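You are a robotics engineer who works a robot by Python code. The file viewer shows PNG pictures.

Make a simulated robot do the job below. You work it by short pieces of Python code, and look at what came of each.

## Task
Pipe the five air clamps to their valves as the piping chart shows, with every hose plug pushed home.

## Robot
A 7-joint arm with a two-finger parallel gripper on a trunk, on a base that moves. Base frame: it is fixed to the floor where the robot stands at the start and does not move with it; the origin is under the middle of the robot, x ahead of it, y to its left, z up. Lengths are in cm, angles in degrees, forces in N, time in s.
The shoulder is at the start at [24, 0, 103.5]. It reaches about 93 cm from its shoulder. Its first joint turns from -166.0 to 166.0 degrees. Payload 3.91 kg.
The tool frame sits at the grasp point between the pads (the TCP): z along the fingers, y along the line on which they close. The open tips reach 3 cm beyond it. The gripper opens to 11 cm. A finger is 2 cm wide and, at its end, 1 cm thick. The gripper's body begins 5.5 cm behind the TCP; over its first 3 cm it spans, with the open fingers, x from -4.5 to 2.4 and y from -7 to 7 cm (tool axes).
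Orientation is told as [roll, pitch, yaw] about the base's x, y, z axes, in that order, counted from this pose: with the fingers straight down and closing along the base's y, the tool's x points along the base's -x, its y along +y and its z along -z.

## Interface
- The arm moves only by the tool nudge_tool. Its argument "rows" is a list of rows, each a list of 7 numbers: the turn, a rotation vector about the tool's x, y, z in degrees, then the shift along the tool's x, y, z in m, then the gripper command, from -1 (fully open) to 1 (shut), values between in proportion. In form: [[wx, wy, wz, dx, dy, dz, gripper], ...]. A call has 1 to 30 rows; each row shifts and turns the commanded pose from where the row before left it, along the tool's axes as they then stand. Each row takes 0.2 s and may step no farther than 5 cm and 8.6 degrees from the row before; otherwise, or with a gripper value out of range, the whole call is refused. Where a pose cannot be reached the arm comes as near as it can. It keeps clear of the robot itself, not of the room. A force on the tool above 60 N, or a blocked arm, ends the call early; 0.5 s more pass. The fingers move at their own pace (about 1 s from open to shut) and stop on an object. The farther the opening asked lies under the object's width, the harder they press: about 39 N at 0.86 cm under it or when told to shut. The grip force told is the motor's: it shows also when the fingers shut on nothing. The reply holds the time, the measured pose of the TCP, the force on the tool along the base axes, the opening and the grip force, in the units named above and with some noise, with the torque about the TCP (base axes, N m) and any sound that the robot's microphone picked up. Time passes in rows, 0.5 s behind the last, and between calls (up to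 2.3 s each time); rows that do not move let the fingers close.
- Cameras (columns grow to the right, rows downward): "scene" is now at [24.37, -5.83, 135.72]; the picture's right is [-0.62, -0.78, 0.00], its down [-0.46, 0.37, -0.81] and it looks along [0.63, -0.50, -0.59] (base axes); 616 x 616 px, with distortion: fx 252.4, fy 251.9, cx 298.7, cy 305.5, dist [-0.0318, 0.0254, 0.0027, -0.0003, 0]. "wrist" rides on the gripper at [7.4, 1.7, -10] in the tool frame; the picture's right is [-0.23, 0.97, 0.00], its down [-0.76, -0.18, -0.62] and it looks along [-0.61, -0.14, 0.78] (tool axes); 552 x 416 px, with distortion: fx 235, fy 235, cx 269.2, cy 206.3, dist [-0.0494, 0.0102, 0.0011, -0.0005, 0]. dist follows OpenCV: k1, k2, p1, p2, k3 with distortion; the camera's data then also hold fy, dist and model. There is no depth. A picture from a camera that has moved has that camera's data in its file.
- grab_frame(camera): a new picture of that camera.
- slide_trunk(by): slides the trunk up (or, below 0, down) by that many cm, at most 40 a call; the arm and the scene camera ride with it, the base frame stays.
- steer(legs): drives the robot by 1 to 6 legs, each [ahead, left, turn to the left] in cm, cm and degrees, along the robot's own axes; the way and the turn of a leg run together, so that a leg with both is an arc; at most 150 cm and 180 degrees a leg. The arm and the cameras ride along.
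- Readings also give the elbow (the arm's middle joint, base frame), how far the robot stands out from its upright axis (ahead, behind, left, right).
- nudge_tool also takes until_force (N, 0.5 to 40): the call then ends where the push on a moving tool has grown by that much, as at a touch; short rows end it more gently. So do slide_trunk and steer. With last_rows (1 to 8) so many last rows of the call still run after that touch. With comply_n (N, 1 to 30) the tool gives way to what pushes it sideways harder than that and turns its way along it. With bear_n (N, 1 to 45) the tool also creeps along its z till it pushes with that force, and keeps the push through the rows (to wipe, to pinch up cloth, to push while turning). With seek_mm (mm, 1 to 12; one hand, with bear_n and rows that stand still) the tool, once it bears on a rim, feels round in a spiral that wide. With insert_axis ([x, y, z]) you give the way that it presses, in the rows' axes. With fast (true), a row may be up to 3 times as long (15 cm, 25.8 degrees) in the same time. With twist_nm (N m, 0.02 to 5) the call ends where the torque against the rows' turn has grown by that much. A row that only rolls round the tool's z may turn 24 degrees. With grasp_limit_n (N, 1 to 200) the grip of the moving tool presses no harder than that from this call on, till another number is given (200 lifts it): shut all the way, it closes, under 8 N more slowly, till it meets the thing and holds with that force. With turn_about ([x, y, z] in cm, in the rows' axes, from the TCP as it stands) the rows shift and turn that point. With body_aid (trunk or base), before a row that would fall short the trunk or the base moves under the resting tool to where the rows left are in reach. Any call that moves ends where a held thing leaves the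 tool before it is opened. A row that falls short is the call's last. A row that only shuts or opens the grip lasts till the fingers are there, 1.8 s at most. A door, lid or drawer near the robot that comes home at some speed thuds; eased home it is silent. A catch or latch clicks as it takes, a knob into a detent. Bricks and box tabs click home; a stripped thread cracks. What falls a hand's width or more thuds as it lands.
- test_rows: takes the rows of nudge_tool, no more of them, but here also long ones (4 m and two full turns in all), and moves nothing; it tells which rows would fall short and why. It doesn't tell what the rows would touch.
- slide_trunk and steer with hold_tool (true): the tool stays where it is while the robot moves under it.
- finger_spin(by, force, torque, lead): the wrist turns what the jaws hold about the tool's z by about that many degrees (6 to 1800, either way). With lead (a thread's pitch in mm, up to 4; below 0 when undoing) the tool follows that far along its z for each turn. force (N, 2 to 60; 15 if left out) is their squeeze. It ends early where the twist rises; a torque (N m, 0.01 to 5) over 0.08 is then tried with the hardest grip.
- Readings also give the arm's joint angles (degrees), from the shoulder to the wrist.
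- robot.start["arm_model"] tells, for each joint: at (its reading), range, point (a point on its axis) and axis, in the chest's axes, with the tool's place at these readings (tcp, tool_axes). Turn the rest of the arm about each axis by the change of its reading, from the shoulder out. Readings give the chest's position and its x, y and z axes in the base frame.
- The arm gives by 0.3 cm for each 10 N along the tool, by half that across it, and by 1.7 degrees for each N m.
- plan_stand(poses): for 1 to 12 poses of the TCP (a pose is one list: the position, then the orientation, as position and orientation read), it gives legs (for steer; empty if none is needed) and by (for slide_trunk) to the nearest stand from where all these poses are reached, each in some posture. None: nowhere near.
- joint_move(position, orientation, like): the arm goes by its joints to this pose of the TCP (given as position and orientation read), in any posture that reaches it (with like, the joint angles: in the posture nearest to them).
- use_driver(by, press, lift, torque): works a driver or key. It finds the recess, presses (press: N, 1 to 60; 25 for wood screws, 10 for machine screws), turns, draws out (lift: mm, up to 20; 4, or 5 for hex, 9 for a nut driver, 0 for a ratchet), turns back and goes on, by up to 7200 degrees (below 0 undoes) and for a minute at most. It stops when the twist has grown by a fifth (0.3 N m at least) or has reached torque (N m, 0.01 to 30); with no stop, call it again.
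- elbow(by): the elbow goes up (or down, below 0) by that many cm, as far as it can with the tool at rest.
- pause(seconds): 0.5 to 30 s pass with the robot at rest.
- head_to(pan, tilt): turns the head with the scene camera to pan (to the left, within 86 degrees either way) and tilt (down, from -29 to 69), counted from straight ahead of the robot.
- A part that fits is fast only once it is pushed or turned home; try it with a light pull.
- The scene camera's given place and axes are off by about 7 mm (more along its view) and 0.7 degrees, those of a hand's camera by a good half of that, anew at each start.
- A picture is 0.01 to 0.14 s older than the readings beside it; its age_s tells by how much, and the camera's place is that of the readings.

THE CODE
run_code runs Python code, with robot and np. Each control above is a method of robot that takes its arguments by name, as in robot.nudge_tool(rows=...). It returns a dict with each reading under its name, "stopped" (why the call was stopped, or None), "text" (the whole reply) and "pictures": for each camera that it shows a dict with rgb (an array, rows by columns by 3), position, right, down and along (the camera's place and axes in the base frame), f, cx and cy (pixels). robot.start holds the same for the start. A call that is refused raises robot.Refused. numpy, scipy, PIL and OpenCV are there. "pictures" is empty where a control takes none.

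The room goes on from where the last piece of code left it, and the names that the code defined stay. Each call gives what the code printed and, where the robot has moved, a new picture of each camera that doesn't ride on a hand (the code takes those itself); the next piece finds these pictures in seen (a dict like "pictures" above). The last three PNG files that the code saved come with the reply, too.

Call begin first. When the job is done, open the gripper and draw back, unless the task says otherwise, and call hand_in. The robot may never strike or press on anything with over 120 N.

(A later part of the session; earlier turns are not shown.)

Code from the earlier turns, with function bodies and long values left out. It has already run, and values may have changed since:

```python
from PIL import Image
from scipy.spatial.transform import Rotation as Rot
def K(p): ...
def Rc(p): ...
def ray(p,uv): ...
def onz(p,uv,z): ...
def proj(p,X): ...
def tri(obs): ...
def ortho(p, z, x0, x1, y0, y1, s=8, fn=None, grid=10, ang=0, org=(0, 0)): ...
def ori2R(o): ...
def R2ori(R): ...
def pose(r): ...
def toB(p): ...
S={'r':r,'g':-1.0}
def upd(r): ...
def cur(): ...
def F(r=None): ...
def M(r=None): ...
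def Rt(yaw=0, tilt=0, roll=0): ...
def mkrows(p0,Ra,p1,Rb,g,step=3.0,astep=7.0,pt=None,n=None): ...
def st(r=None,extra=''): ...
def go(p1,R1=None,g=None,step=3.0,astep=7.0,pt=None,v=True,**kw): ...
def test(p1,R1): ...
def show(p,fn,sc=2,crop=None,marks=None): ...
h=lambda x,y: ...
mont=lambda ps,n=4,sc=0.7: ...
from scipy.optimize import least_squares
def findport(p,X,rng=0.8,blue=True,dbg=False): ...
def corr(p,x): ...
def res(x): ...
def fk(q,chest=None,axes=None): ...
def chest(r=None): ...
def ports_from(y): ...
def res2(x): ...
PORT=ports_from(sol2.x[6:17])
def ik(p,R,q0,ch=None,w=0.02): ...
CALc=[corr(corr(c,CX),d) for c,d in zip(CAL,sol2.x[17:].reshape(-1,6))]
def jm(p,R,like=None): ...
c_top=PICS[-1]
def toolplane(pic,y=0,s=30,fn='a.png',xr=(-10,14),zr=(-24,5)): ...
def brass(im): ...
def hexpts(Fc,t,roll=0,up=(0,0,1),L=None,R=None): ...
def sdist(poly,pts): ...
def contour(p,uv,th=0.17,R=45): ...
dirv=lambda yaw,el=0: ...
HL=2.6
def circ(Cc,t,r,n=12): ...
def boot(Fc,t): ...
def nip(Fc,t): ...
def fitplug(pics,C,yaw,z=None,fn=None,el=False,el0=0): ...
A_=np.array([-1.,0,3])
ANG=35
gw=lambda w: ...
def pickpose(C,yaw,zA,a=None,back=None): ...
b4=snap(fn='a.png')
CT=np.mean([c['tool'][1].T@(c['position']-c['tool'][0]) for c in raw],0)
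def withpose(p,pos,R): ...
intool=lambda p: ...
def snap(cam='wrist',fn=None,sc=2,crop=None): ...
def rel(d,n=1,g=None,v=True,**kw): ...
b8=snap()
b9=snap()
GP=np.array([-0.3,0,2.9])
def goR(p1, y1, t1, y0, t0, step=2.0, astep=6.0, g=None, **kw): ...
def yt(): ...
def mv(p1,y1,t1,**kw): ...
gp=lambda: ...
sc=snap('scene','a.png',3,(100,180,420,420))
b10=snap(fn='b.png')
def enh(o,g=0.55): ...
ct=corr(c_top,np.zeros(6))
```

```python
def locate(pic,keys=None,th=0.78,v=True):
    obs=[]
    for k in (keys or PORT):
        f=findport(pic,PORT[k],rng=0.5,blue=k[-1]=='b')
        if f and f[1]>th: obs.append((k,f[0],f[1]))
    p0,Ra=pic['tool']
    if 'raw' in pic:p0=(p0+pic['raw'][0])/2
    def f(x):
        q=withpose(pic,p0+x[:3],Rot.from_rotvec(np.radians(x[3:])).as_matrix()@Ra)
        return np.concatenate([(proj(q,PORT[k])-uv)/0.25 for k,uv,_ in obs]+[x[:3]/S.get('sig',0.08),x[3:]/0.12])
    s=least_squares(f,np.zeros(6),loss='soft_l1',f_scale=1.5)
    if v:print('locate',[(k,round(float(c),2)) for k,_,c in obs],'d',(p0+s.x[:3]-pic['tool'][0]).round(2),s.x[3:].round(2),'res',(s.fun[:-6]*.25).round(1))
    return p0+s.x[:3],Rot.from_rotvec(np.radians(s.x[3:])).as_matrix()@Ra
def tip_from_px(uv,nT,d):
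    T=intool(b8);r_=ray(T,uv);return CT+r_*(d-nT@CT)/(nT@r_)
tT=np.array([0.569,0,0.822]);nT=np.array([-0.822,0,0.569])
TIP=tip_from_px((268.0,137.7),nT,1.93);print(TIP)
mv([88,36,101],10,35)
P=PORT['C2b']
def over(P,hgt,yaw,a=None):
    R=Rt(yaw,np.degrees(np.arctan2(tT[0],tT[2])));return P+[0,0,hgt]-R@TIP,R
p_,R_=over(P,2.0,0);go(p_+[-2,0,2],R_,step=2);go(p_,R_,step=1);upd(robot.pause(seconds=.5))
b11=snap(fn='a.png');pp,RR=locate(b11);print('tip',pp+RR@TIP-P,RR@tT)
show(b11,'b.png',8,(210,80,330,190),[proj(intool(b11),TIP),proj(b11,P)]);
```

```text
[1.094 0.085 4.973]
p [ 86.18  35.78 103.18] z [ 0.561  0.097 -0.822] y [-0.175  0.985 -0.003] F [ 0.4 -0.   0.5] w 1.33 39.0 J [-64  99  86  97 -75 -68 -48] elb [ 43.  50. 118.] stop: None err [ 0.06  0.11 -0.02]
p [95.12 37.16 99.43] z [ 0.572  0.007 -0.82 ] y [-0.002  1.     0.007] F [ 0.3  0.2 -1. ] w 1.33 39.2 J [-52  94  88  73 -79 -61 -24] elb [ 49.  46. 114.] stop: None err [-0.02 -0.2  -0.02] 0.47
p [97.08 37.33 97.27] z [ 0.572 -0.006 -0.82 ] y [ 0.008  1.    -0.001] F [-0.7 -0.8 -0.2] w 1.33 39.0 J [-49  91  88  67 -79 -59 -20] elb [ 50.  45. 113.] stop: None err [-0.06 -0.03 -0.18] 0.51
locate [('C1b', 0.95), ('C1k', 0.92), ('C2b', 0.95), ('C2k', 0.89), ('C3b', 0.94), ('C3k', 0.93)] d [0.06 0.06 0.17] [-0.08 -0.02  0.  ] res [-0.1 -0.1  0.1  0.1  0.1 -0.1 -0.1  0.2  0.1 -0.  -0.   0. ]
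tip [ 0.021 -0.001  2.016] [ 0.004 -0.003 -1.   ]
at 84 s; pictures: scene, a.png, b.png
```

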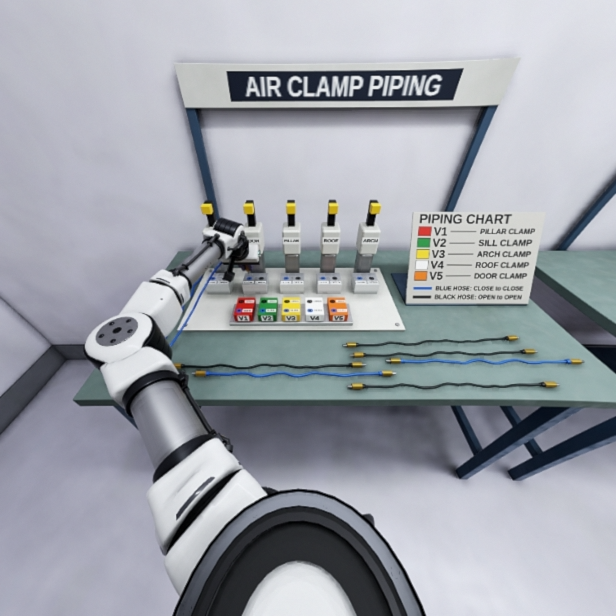

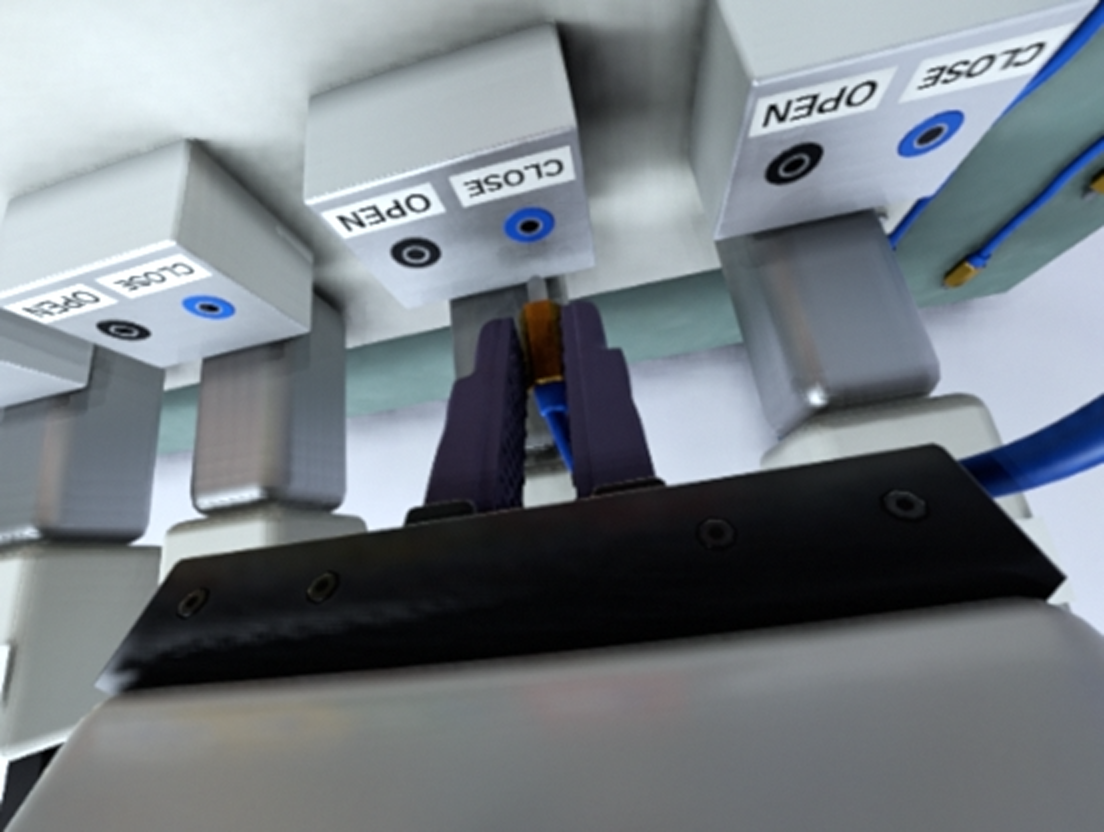

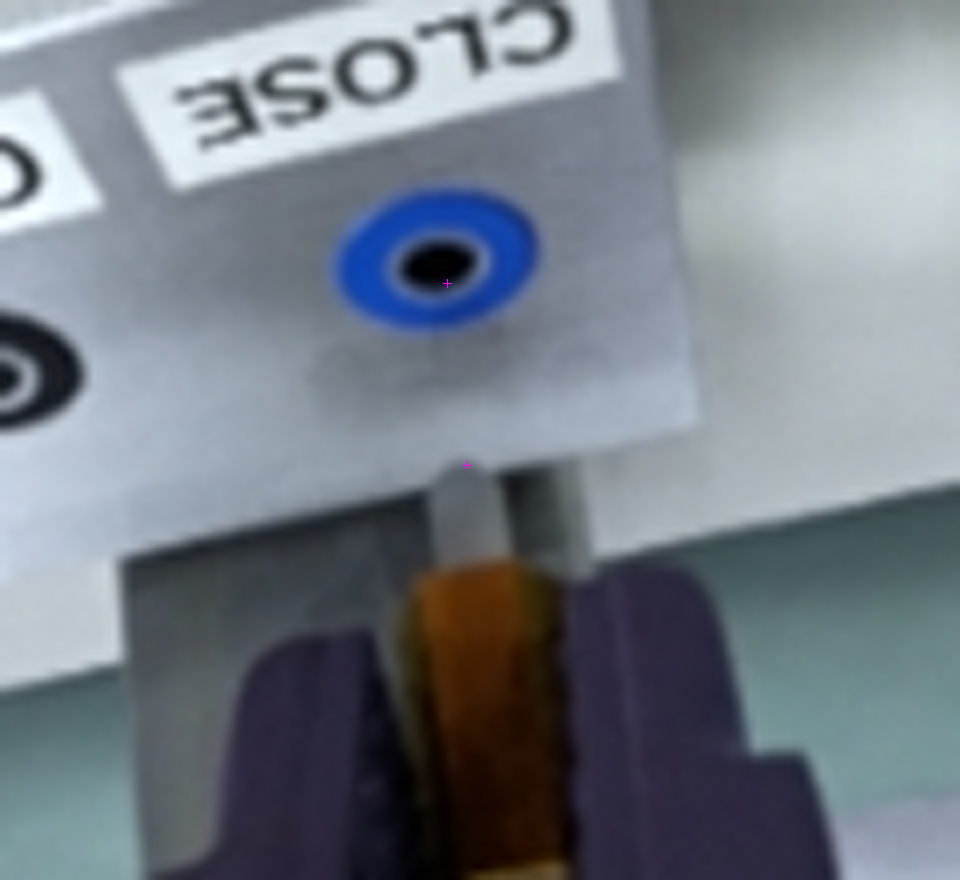

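```python
rel([0,0,-1.7],3);b12=snap();pp,RR=locate(b12);e=pp+RR@TIP-P;print('tip',e,RR@tT)
if np.hypot(*e[:2])>0.04:
    rel([-e[0],-e[1],0],1);b12=snap();pp,RR=locate(b12);e=pp+RR@TIP-P;print('tip',e)
r=rel([0,0,-1.6],16,until_force=5)
b13=snap();pp,RR=locate(b13);print('tip',pp+RR@TIP-P,r['text'].split('\n')[-2:])
Image.fromarray(np.hstack([enh(show(b,None,7,(225,105,315,215)),.7) for b in(b12,b13)])).save('a.png')
```

```text
p [97.15 37.37 95.68] z [ 0.572 -0.006 -0.82 ] y [ 0.008  1.    -0.001] F [ 1.   0.5 -0.7] w 1.33 38.6 J [-49  90  88  67 -78 -58 -20] elb [ 50.  45. 112.] stop: None 
locate [('C1b', 0.93), ('C1k', 0.91), ('C2b', 0.83), ('C2k', 0.89), ('C3b', 0.91), ('C3k', 0.91)] d [0.04 0.03 0.13] [-0.1  -0.01 -0.02] res [-0.1 -0.1 -0.   0.   0.3  0.1 -0.1  0.2 -0.1 -0.1  0.  -0. ]
tip [0.067 0.01  0.36 ] [ 0.004 -0.003 -1.   ]
p [96.95 37.51 95.83] z [ 0.571 -0.006 -0.821] y [ 0.007  1.    -0.003] F [ 0.8 -0.5  0.2] w 1.33 38.8 J [-50  90  88  68 -78 -58 -21] elb [ 50.  45. 112.] stop: None 
locate [('C1b', 0.92), ('C1k', 0.89), ('C2k', 0.85), ('C3b', 0.9), ('C3k', 0.89)] d [ 0.13 -0.14 -0.01] [ 0.02 -0.02 -0.05] res [-0.1 -0.   0.1  0.1 -0.1  0.2  0.1 -0.1 -0.  -0. ]
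tip [-0.043 -0.017  0.371]
p [97.05 37.42 94.95] z [ 0.572 -0.005 -0.82 ] y [ 0.006  1.    -0.001] F [2.8 0.7 1. ] w 1.33 38.6 J [-49  88  88  67 -76 -57 -21] elb [ 50.  45. 112.] stop: stopped in row 13: the force on the tool changed by as much as was asked; the commanded pose now lies on the row's line, as far along as the tool got 
locate [('C1b', 0.89), ('C1k', 0.86), ('C2k', 0.85), ('C3b', 0.87), ('C3k', 0.9)] d [ 0.14  0.   -0.06] [-0.06 -0.01 -0.05] res [-0.2 -0.1  0.2  0.  -0.   0.1  0.  -0.1 -0.   0. ]
tip [ 0.067  0.038 -0.56 ] ['head pan, tilt: [0.0, 42.1]', "stopped in row 13: the force on the tool changed by as much as was asked; the commanded pose now lies on the row's line, as far along as the tool got"]
at 89 s; pictures: scene, a.png
```

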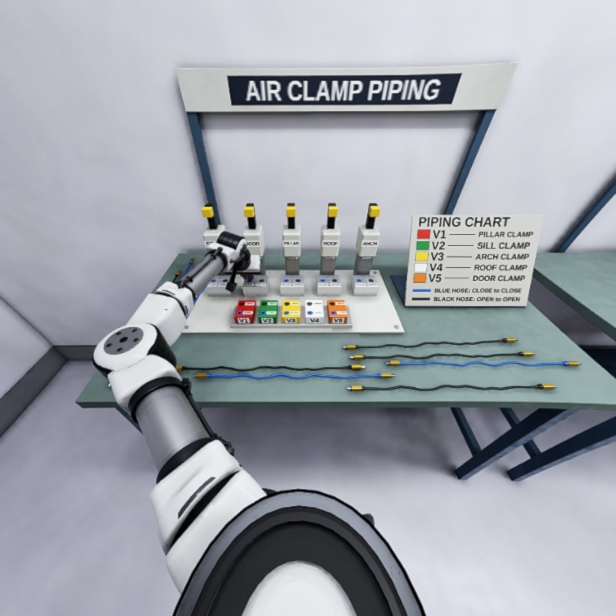

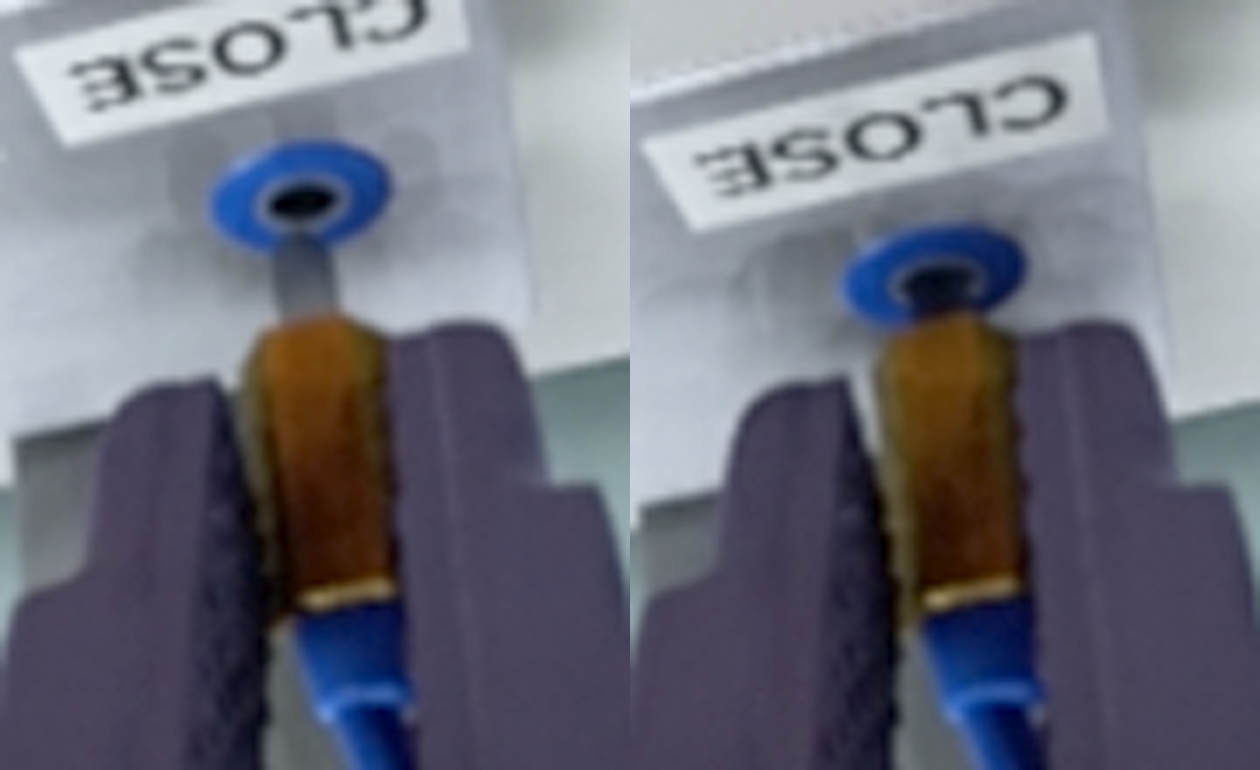

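```python
r=rel([0.15,0,-1.4],20,until_force=22)
print(r['text'])
b14=snap();pp,RR=locate(b14);print('tip',pp+RR@TIP-P)
Image.fromarray(np.hstack([enh(show(b,None,7,(225,105,315,215)),.7) for b in(b13,b14)])).save('a.png')
```

```text
p [97.14 37.5  94.45] z [ 0.579 -0.005 -0.815] y [ 0.006  1.    -0.001] F [-3.   0.3 13.8] w 1.33 38.5 J [-49  87  88  67 -75 -57 -21] elb [ 50.  45. 111.] stop: None 
time_s: 93.3
position: [102.18, -20.03, 94.45]
orientation: [-0.1, -35.4, -32.5]
wrist_force: [-2.4, 1.9, 13.8]
moment: [-0.1, -0.12, 0.02]
width: 1.33
finger_force: 38.5
joint angles: [-49.3, 87.0, 88.5, 67.1, -75.0, -56.8, -20.7]
elbow: [66.51, 11.76, 111.32]
joints allow a turn about the tool's z of: [190.0, -160.0]
trunk travel left (down, up): [-64.3, 3.9]
robot x, y, heading: [10.6, 17.12, -31.9]
stands out: [99.7, 34.0, 34.0, 34.0]
chest position: [22.47, 9.77, 112.79]
chest axes: [[0.8473, -0.531, 0.0017], [0.531, 0.8473, 0.0003], [-0.0015, 0.0007, 1.0]]
head pan, tilt: [0.0, 42.1]
locate [('C1b', 0.89), ('C1k', 0.87), ('C2k', 0.86), ('C3b', 0.85), ('C3k', 0.89)] d [ 0.02 -0.08 -0.01] [-0.07 -0.   -0.06] res [-0.2 -0.1  0.2  0.  -0.   0.2 -0.1 -0.1  0.   0. ]
tip [ 0.084  0.037 -0.995]
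at 93 s; pictures: scene, a.png
```

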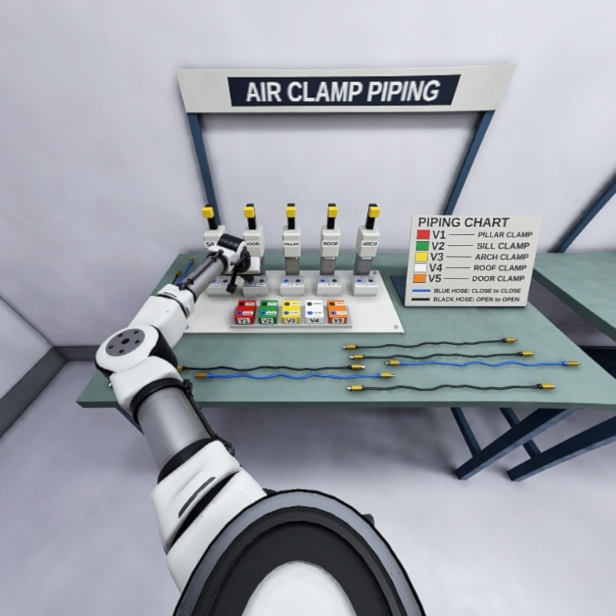

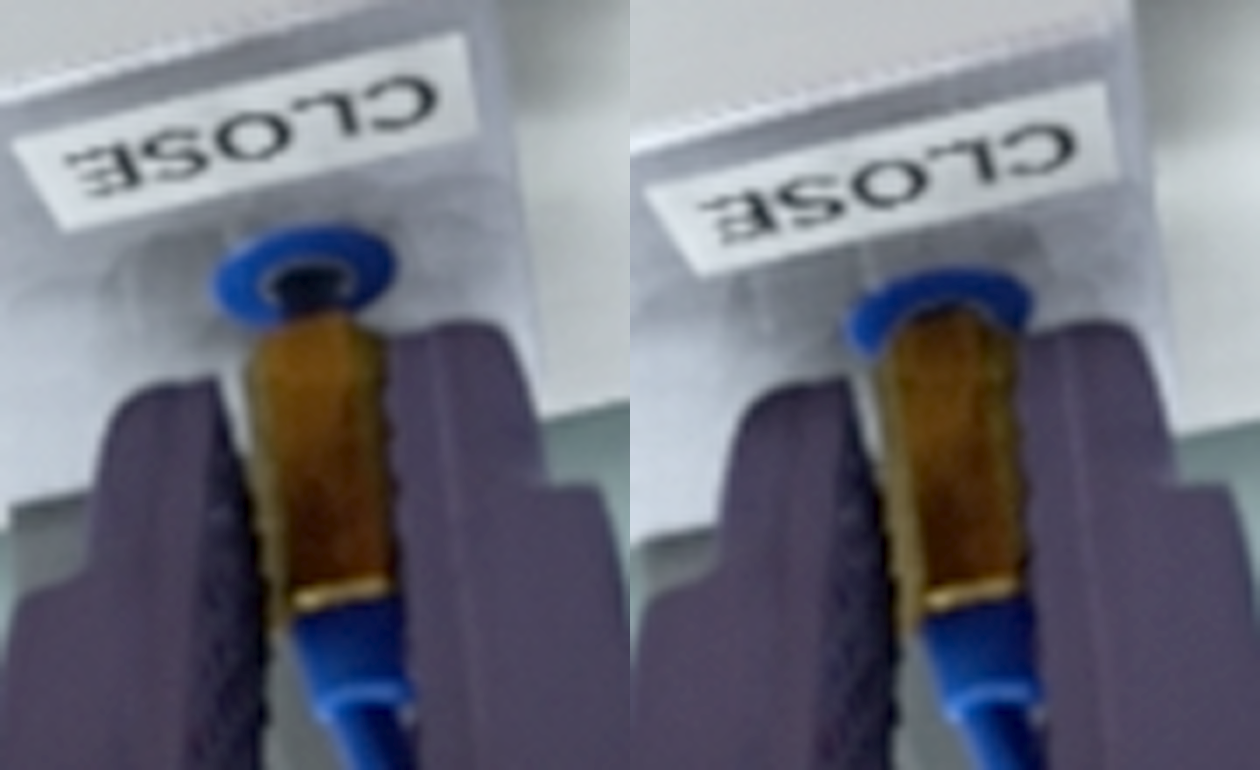

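```python
for i in range(4):
    r=rel([0,0,-0.35],4,until_force=12)
    print(r['text'].split('\n')[-1],[k for k in r if 'sound' in k or 'hear' in k],M(r))
    b15=snap();pp,RR=locate(b15,v=False);print('tip',pp+RR@TIP-P)
    if F(r)[2]>28 or 'click' in r['text']:break
Image.fromarray(np.hstack([enh(show(b,None,7,(225,105,315,215)),.7) for b in(b14,b15)])).save('a.png')
```

```text
p [97.12 37.45 94.04] z [ 0.578 -0.005 -0.816] y [ 0.006  1.    -0.001] F [-2.6  0.4 12.5] w 1.33 38.9 J [-49  87  89  67 -75 -57 -21] elb [ 50.  45. 111.] stop: None 
heard: snap ['heard'] [-0.017 -0.105  0.01 ]
tip [ 0.091  0.039 -1.383]
p [97.1  37.45 94.03] z [ 0.581 -0.007 -0.814] y [ 0.007  1.    -0.003] F [-2.8 -0.  18.8] w 1.33 38.8 J [-49  86  88  67 -74 -56 -21] elb [ 50.  45. 111.] stop: None 
head pan, tilt: [0.0, 42.1] [] [-0.015 -0.163  0.03 ]
tip [ 0.097  0.036 -1.386]
p [97.1  37.45 94.01] z [ 0.585 -0.005 -0.811] y [ 0.006  1.    -0.001] F [-2.1  1.1 21.9] w 1.33 39.0 J [-49  86  88  67 -74 -56 -21] elb [ 50.  45. 111.] stop: None 
head pan, tilt: [0.0, 42.1] [] [-0.017 -0.235 -0.02 ]
tip [ 0.109  0.028 -1.386]
p [97.13 37.51 93.97] z [ 0.592 -0.006 -0.806] y [ 0.008  1.    -0.001] F [ 0.9  0.8 25.9] w 1.33 38.9 J [-50  86  88  68 -74 -56 -21] elb [ 50.  45. 110.] stop: None 
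head pan, tilt: [0.0, 42.1] [] [-0.001 -0.449  0.05 ]
tip [ 0.16   0.028 -1.416]
at 97 s; pictures: scene, a.png
```

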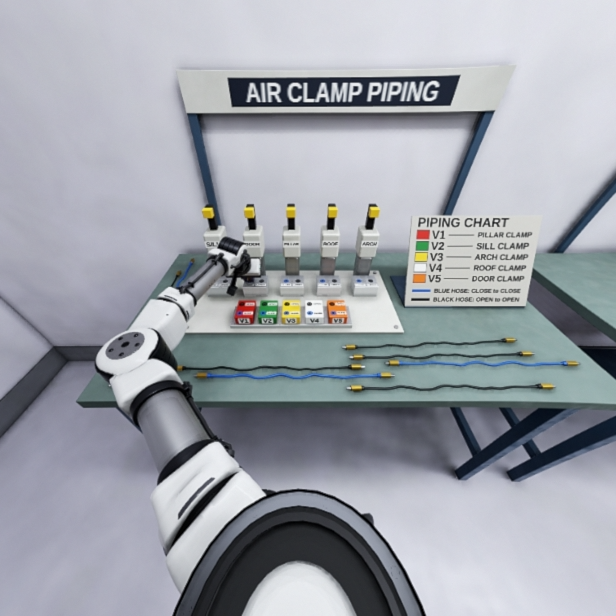

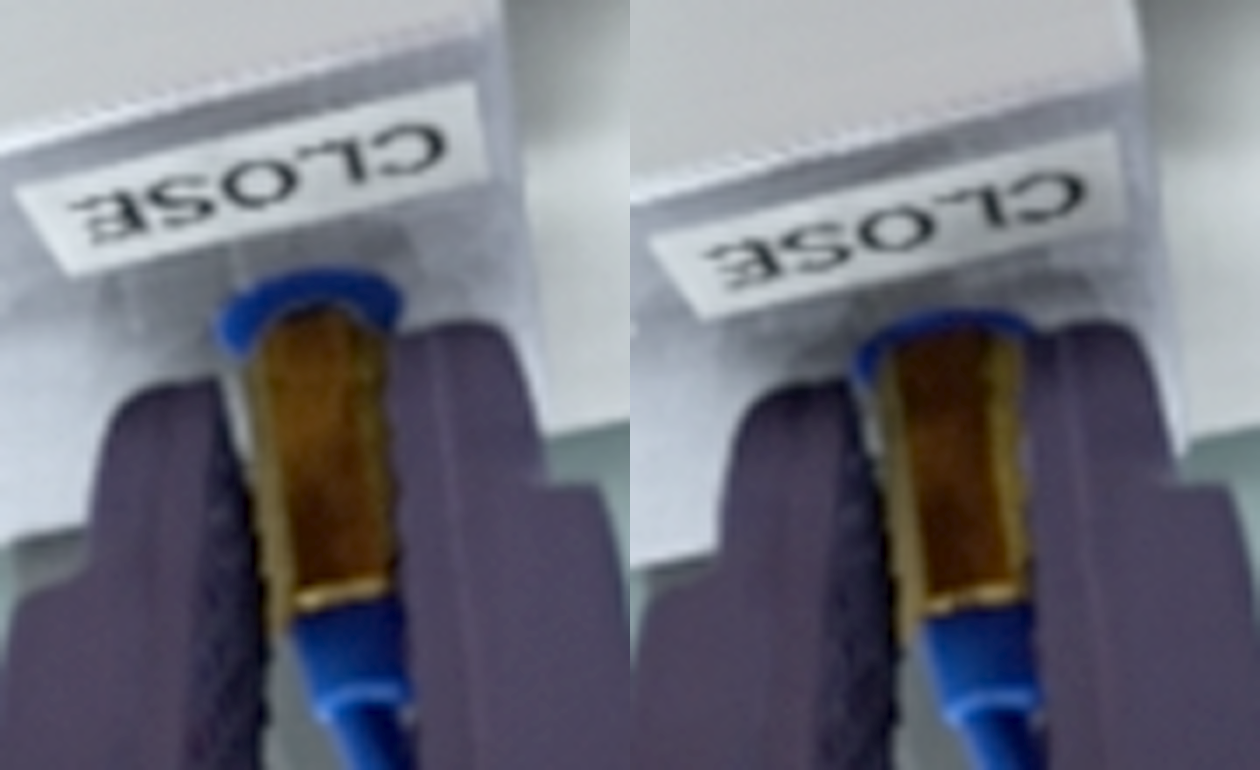

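```python
def force(n=0.5):
    r=upd(robot.pause(seconds=n));return F(r)
def unload(target=0.,tol=1.2,v=False):
    for i in range(7):
        f=force();e=f-np.array([0,0,target])
        if abs(e[2])<tol and np.hypot(*e[:2])<2:break
        rel(np.clip(e*np.array([.015,.015,.05]),-1,1),3,v=v)
    return f
print(unload(0,v=True));print(unload(-4,v=True))
b16=snap();pp,RR=locate(b16,v=False);print('tip under pull',pp+RR@TIP-P)
print(unload(0))
rel([0,0,0],1,g=gw(3.0));
b17=snap()
rel(-cur()[1][:,2]*1.0+np.array([-2,0,0]),3)
rel([-6,0,3],5)
b18=snap(fn='b.png')
Image.fromarray(np.hstack([enh(show(b,None,7,(225,105,315,215)),.7) for b in(b16,b17)])).save('a.png')
```

```text
p [97.21 37.51 93.99] z [ 0.581 -0.007 -0.814] y [ 0.007  1.    -0.003] F [-1.9 -0.  12.1] w 1.34 38.7 J [-49  86  88  67 -74 -57 -21] elb [ 50.  45. 111.] stop: None 
p [97.24 37.51 94.  ] z [ 0.575 -0.007 -0.818] y [ 0.007  1.    -0.003] F [-0.3 -0.2  2.6] w 1.34 39.1 J [-49  86  88  67 -74 -57 -20] elb [ 50.  46. 111.] stop: None 
p [97.26 37.52 94.01] z [ 0.569 -0.006 -0.822] y [ 0.007  1.    -0.003] F [ 0.8 -0.8  1.3] w 1.34 39.1 J [-49  86  88  67 -75 -57 -20] elb [ 50.  45. 111.] stop: None 
[-0.069  1.611 -0.4  ]
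p [97.27 37.51 94.03] z [ 0.566 -0.006 -0.824] y [ 0.007  1.    -0.003] F [-0.7  0.  -4.1] w 1.34 38.8 J [-49  86  88  66 -75 -58 -20] elb [ 50.  45. 111.] stop: None 
[-1.238 -0.661 -4.2  ]
tip under pull [ 0.149  0.036 -1.434]
[0.793 0.617 0.6  ]
p [97.28 37.53 94.08] z [ 0.569 -0.006 -0.822] y [ 0.007  1.    -0.003] F [-0.1  0.4  0. ] w 3.01 0.0 J [-49  86  88  67 -75 -58 -20] elb [ 50.  45. 111.] stop: None 
p [94.77 37.37 94.72] z [ 0.571 -0.005 -0.821] y [ 0.006  1.    -0.001] F [-0.4 -0.5  0.4] w 3.01 0.1 J [-54  89  90  75 -76 -58 -24] elb [ 48.  47. 112.] stop: None 
p [88.62 37.41 97.78] z [ 0.569 -0.006 -0.822] y [ 0.007  1.    -0.003] F [ 0.5 -0.3  0.3] w 3.01 0.1 J [-63  93  88  90 -76 -61 -31] elb [ 43.  51. 113.] stop: None
at 110 s; pictures: scene, b.png, a.png
```

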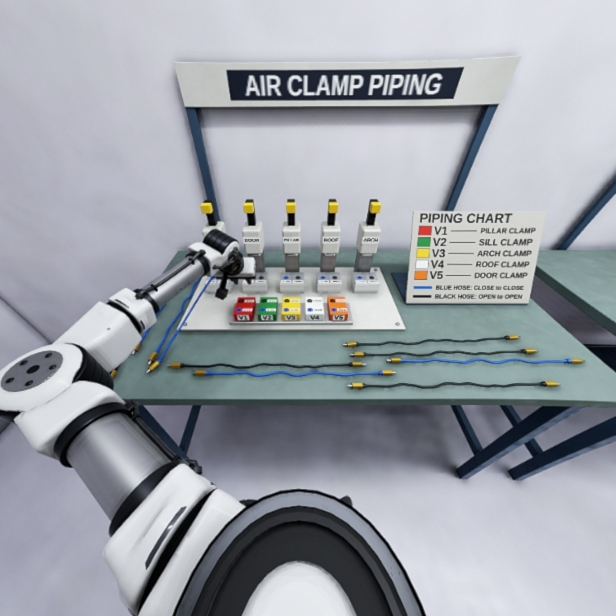

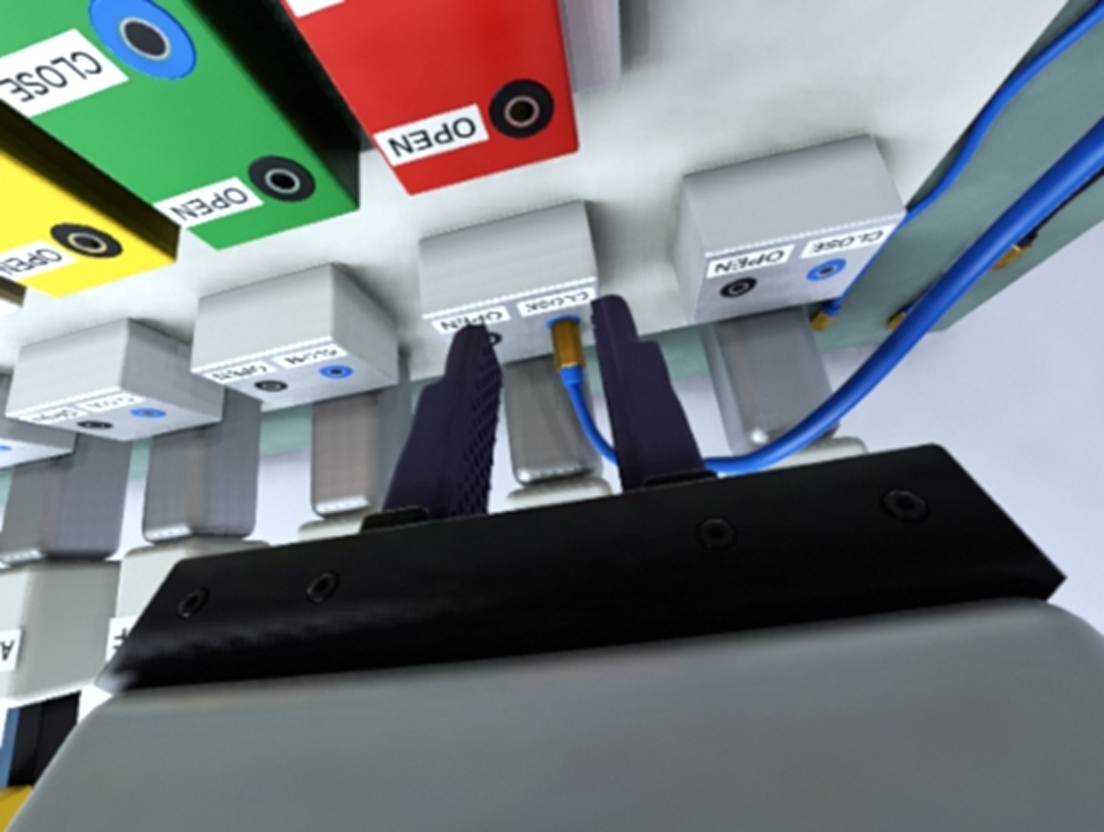

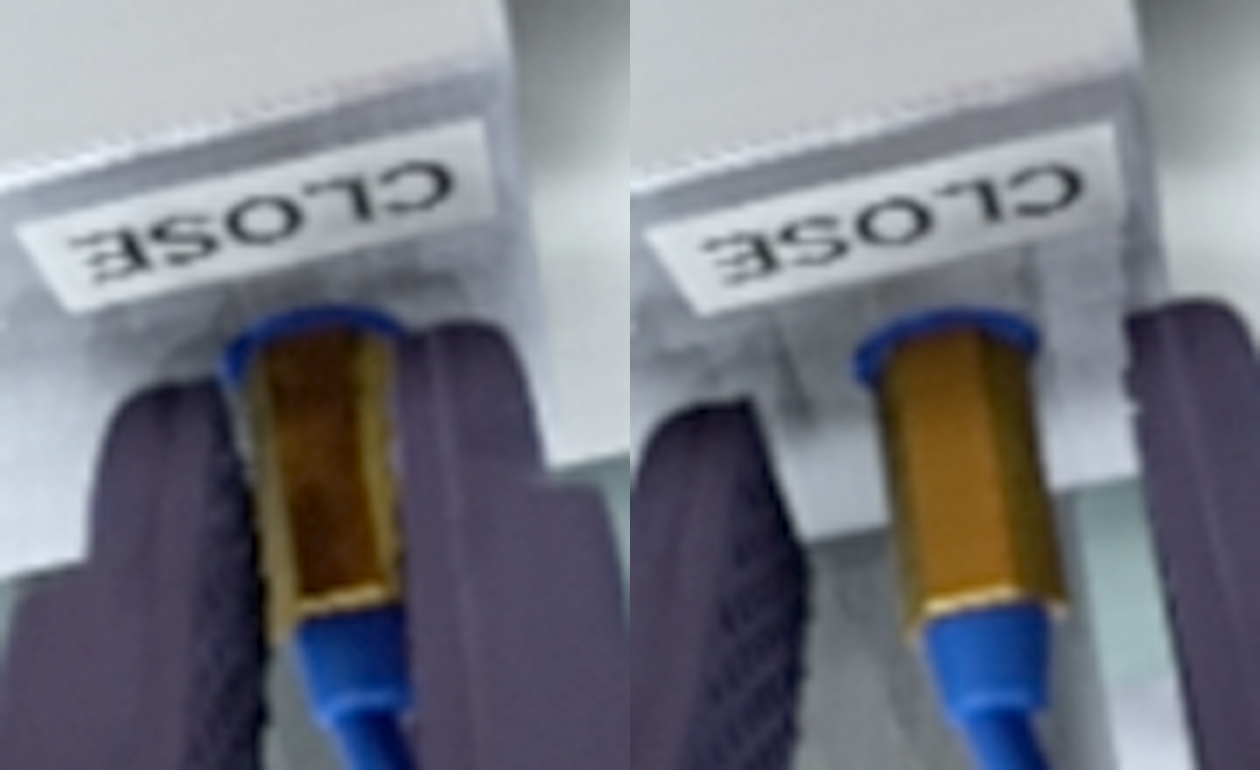

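```python
DONE=['C2b']
mv([76,30,112],0,20)
b19=snap(fn='b.png')
mv([64,0,112],0,0)
sc=snap('scene','a.png',4,(60,190,400,420))
```

```text
p [ 74.78  30.13 114.6 ] z [ 0.344  0.002 -0.939] y [0.002 1.    0.003] F [ 0.9 -0.4  0.1] w 3.01 0.1 J [ -69  109   72  104 -100  -87  -40] elb [ 39.  50. 125.] stop: None err [ 0.05  0.13 -0.02]
p [ 63.64  -0.17 115.1 ] z [-0.003  0.002 -1.   ] y [-0.005  1.     0.002] F [0.3 0.2 0.6] w 3.01 0.0 J [ -30  114   73  103 -118 -100  -79] elb [ 54.  34. 128.] stop: None err [-0.06 -0.17  0.2 ]
at 116 s; pictures: scene, b.png, a.png
```

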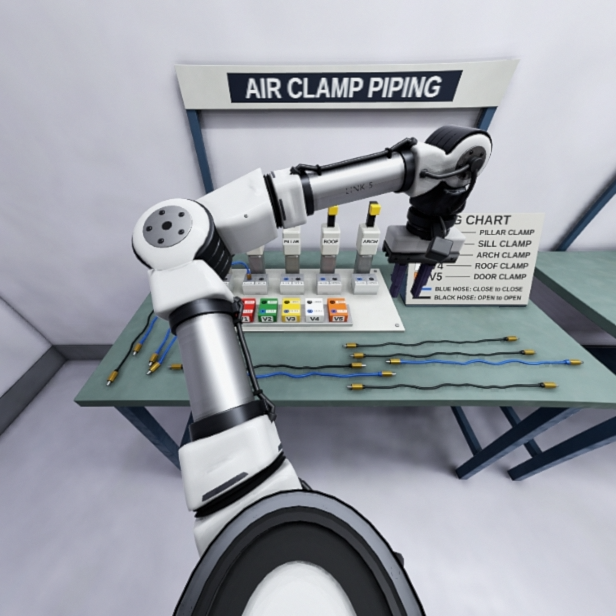

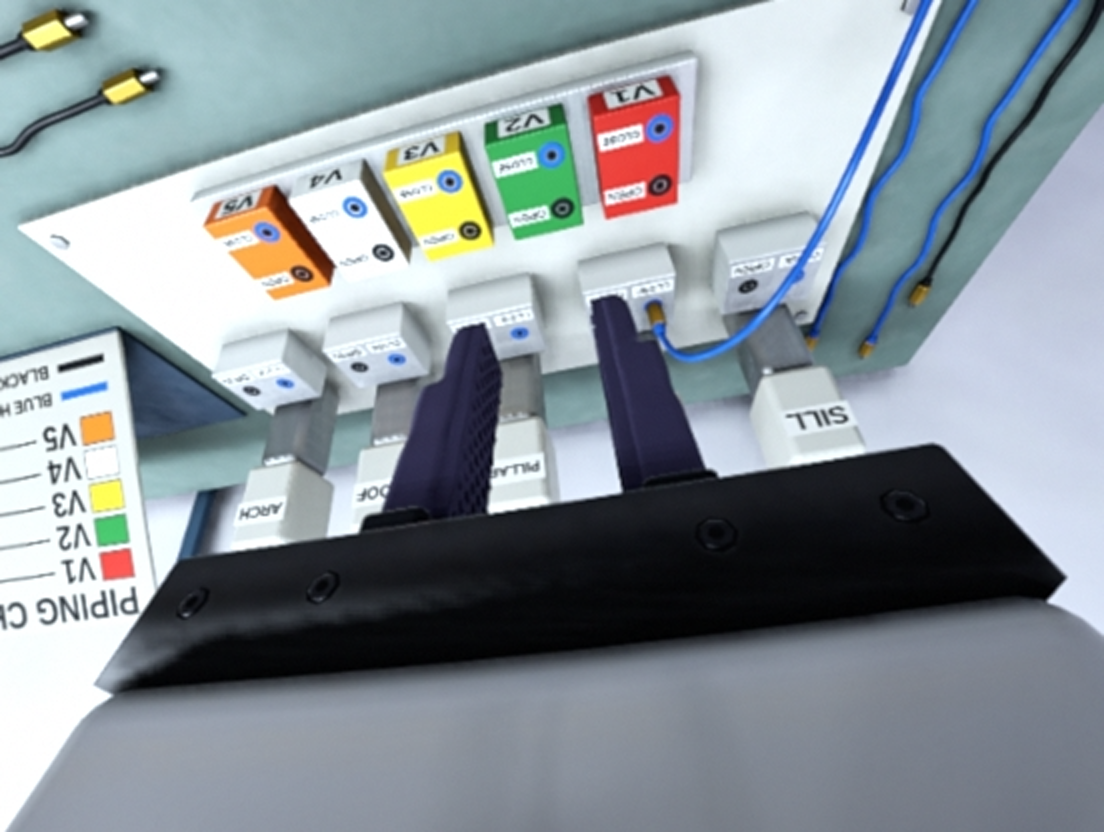

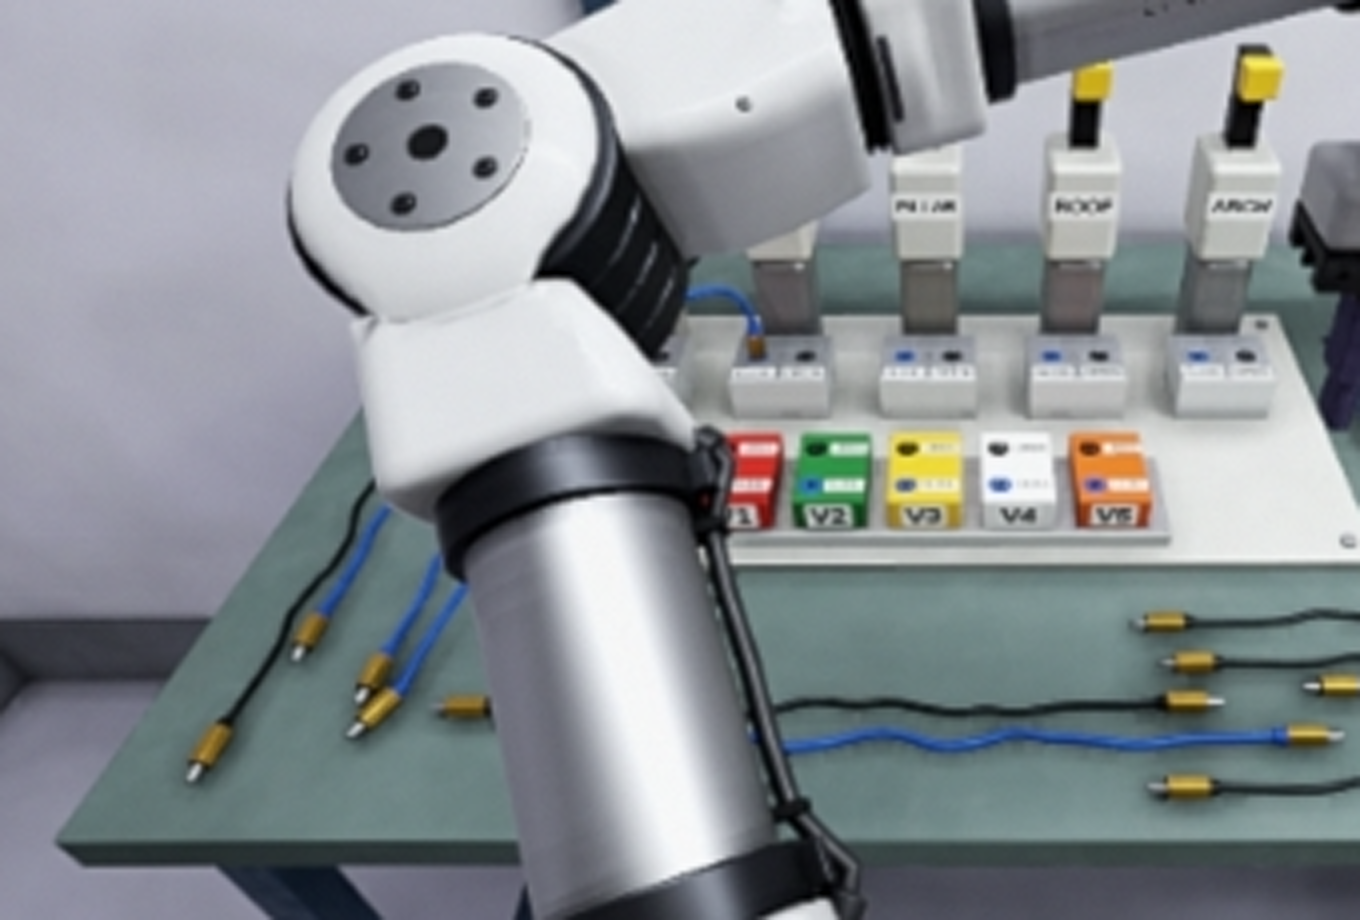

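```python
ZT=85.0;ZP=85.61
class Halt(Exception):pass
def chk(r):
    if r is None: raise Halt('not reachable')
    if r['stopped']: raise Halt(r['stopped'])
    if 'short' in r['text']: print('NOTE',r['text'].split('\n')[-1])
    return r
def elbowup(zmin=106):
    e=S['r']['elbow'][2]
    if e<zmin: upd(robot.elbow(by=float(zmin+6-e)))
def hover(C,yaw,hgt,a=None,zt=ZT,**kw):
    a=a or ANG
    p_,R_=pickpose(C,yaw,zt+hgt,a);y=(yaw+180+180)%360-180
    r=chk(mv(p_+R_@GP,y,-(90-a),**kw));elbowup();return r
def look(C,yaw,zt=ZT,w=3.0,a=None):
    # two views, gives the fitted plug
    C=np.array(C,float)
    hover(C,yaw,7,a,zt,g=gw(w));p1=snap();x,rms=fitplug([p1],C,yaw,z=zt+.61);print('fit1',x,rms)
    if rms>0.7 or np.linalg.norm(x[:2]-C[:2])>2.0: show(p1,'a.png',2,marks=proj(p1,C));raise Halt('poor fit')
    hover(x[:3],x[3],2.5,a,zt);p2=snap();x,rms=fitplug([p2],x[:3],x[3],z=zt+.61);print('fit2',x,rms)
    if rms>0.7: show(p2,'a.png',2,marks=proj(p2,C));raise Halt('poor fit')
    return x
H={}
def grab(x,zt=ZT,a=None,lift=4):
    global TIP,tT
    p_,R_=pickpose(x[:3],x[3],zt+0.7,a);chk(go(p_,R_,step=1,until_force=6,v=False))
    r=rel([0,0,-1.3],13,until_force=3,v=False);A=cur()[0]+cur()[1]@A_
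    print('touch A',A,r['stopped'] is not None)
    if not r['stopped'] or abs(A[2]-zt)>0.22: snap(fn='a.png');raise Halt('odd touch')
    g1=snap();x,rms=fitplug([g1],x[:3],x[3],z=A[2]+.61);p_,R_=cur();t=dirv(x[3]);Fc=R_.T@(x[:3]+t*HL/2-p_);tT=R_.T@t
    print('in tool',Fc,tT,'roll',x[4].round(),rms)
    tT[1]=0;tT/=np.linalg.norm(tT);Fc[1]=0.075;TIP=Fc+1.22*tT
    rel([0,0,0],1,g=1.0,v=False);rel([0,0,lift],4);g2=snap()
    H.update(g1=g1,g2=g2,TIP=TIP.copy(),tT=tT.copy())
    Image.fromarray(np.hstack([enh(show(b,None,5,(225,115,325,235),proj(intool(b),TIP)),.8) for b in(g1,g2)])).save('b.png')
    if not 1.05<S['r']['width']<1.45: raise Halt('odd width')
def tipnow(pic,v=False):
    pp,RR=locate(pic,keys=[k for k in PORT if k not in DONE],v=v);return pp+RR@TIP
def approach(k,yaw,hgt=2.0):
    P=PORT[k];p_,R_=over(P,hgt,yaw);tl=np.degrees(np.arctan2(tT[0],tT[2]))
    chk(mv(p_+R_@GP-2*dirv(yaw)+[0,0,2],yaw,tl,until_force=8));elbowup();chk(go(p_,R_,step=1,until_force=6,v=False))
    b=snap();e=tipnow(b,True)-P;print('tip',e);H.update(k=k,yaw=yaw,hov=b,e=e)
    Image.fromarray(np.hstack([enh(show(q,None,6,(225,95,325,235),proj(intool(q),TIP)),.7) for q in(H['g2'],b)])).save('b.png');show(b,'a.png')
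def insert(off=(0.06,0.03)):
    k,yaw=H['k'],H['yaw'];P=PORT[k];o=off[0]*dirv(yaw)+off[1]*dirv(yaw+90)
    e=tipnow(snap())-P-o
    chk(rel([-e[0],-e[1],0.45-e[2]],3,v=False,until_force=5))
    for i in range(2):
        b0=snap();e=tipnow(b0)-P-o;print('at mouth',e)
        if np.hypot(*e[:2])<0.05 or i==1:break
        rel([-e[0],-e[1],0],1,v=False)
    r=rel([0,0,-1.7],17,until_force=5,v=False);b1=snap();e=tipnow(b1)-P;print('first touch',e,F())
    H['b']=[b0,b1]
    def pics():Image.fromarray(np.hstack([enh(show(b,None,4,(225,105,315,215)),.7) for b in H['b']])).save('b.png')
    if e[2]>-0.3: pics();raise Halt('not in the port')
    push();pics()
def push():
    k,yaw=H['k'],H['yaw'];P=PORT[k];snapd=False
    for i in range(10):
        f=F();d=np.r_[np.clip(f[:2]*0.012,-.06,.06),-0.6 if f[2]<9 else -0.3]
        r=rel(d,6 if f[2]<9 else 3,until_force=20,v=False)
        if 'heard' in r: print('HEARD',r['heard']);snapd=True
        print('  push',F().round(1),round((cur()[0]+cur()[1]@TIP-P)[2],2))
        if (snapd and F()[2]>14) or F()[2]>30:break
    b=snap();H['b'].append(b);print('pushed',tipnow(b)-P)
    if not snapd: raise Halt('no snap')
    f=unload(-4);b=snap();e=tipnow(b)-P;print('pull',f,e)
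    if f[2]>-2.5 or e[2]<-1.6 or e[2]>-1.15: raise Halt('not held')
    unload(0);DONE.append(k)
    rel([0,0,0],1,g=gw(2.8),v=False);H['b'].append(snap())
def retreat(d=6,up=3):
    a=dirv(H['yaw'])
    chk(rel(-2.6*a+[0,0,.8],3,until_force=6,v=False));chk(rel(-d*a+[0,0,up],6,until_force=6));return snap(fn='a.png')
S['yaw']=0
chk(mv([64,8,100],90,-40))
x=look([65.6,4.7,ZP],-90,w=2.8)
snap(fn='a.png');
```

```text
p [ 64.14   9.64 102.32] z [-0.002 -0.649 -0.76 ] y [-1.     0.003  0.   ] F [-0.2  0.6 -0.6] w 3.01 0.0 J [ -66   98   85  122 -125  -57 -139] elb [ 42.  51. 118.] stop: None err [ 0.14  0.01 -0.09]
p [65.6   6.74 94.51] z [-0.    -0.814 -0.581] y [-1.    -0.     0.001] F [-0.1  0.1  0. ] w 2.82 0.1 J [ -65   84   94  120 -122  -47 -129] elb [ 42.  51. 107.] stop: None err [-0.   -0.09 -0.03]
fit1 [ 65.866   4.634  85.61  -89.897  -1.12   -0.259  -0.   ] 0.2
p [65.94  6.87 90.  ] z [-0.001 -0.82  -0.572] y [-1.    -0.001  0.002] F [-0.3  0.1  0.6] w 2.82 0.1 J [ -65   79  100  117 -118  -46 -125] elb [ 42.  51. 105.] stop: None err [ 0.08  0.1  -0.04]
fit2 [ 65.843   4.714  85.61  -89.571  -0.876  -0.136  -0.   ] 0.23
at 124 s; pictures: scene, a.png
```

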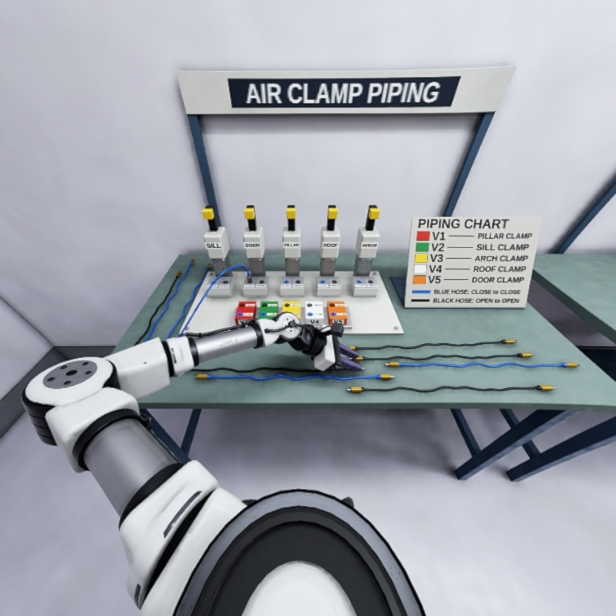

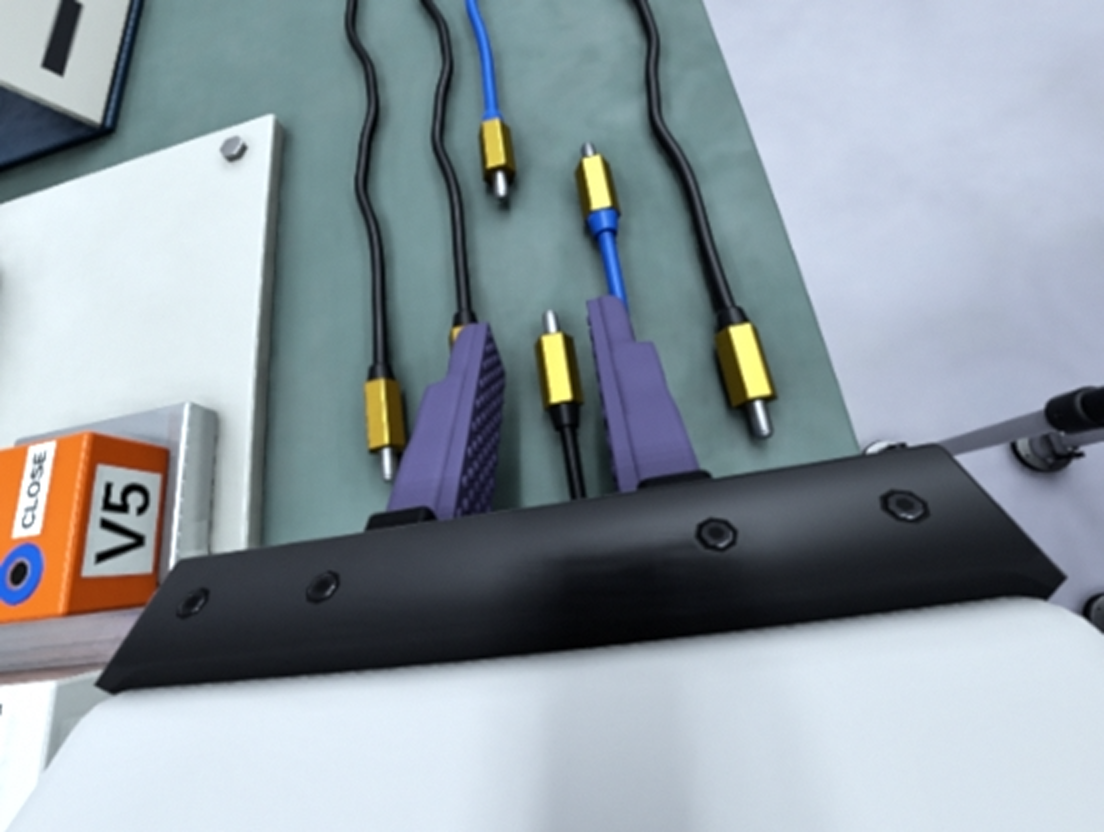

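```python
rel([0,0,0],1,g=gw(2.2))
grab(x)
Image.open('b.png').save('c.png')
chk(mv([68,14,102],90,-30));chk(mv([74,26,103],45,35));chk(mv([88,32,102],10,35))
approach('C2k',5)
```

```text
p [65.86  6.88 90.12] z [ 0.005 -0.82  -0.572] y [-1.    -0.001 -0.007] F [0.  0.  0.6] w 2.23 0.0 J [ -62   89  108  117 -131  -36 -114] elb [ 44.  50. 111.] stop: None 
touch A [66.048  4.799 85.017] True
in tool [0.381 0.023 3.919] [0.571 0.001 0.821] roll 2.0 0.25
p [65.78  6.73 91.56] z [ 0.004 -0.821 -0.571] y [-1.    -0.008  0.004] F [ 0.3  0.2 -0.7] w 1.34 38.8 J [ -63   90  106  118 -131  -37 -117] elb [ 43.  51. 112.] stop: None 
p [ 68.15  15.34 104.67] z [-0.003 -0.505 -0.863] y [-1.     0.     0.003] F [-0.8 -0.5 -1.3] w 1.34 38.8 J [ -66  109   87  113 -130  -64 -131] elb [ 41.  50. 124.] stop: None err [0.15 0.15 0.01]
p [ 72.65  24.46 105.22] z [ 0.414  0.411 -0.812] y [-0.706  0.708 -0.001] F [ 0.  -0.2  0. ] w 1.34 38.9 J [ -57  110   86  121  -76  -95 -109] elb [ 45.  46. 125.] stop: None err [ 0.   -0.19  0.02]
p [ 85.97  31.74 104.07] z [ 0.559  0.1   -0.823] y [-0.175  0.985  0.001] F [ 0.6 -0.6 -0.8] w 1.35 38.9 J [-61 100  87  99 -74 -69 -53] elb [ 44.  49. 119.] stop: None err [-0.15  0.07 -0.13]
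p [95.14 32.99 99.26] z [ 0.568  0.044 -0.822] y [-0.087  0.996 -0.007] F [ 0.   0.1 -0.6] w 1.35 39.1 J [-50  95  91  77 -75 -61 -37] elb [ 50.  45. 116.] stop: None err [ 0.    0.15 -0.14]
locate [('C1b', 0.91), ('C1k', 0.9), ('C2k', 0.85), ('C3b', 0.94), ('C3k', 0.9)] d [-0.06 -0.04  0.  ] [ 0.01 -0.01  0.04] res [-0.1 -0.   0.2 -0.  -0.2  0.1  0.  -0.1  0.   0. ]
tip [ 0.136 -0.088  2.089]
at 145 s; pictures: scene, c.png, b.png, a.png
```

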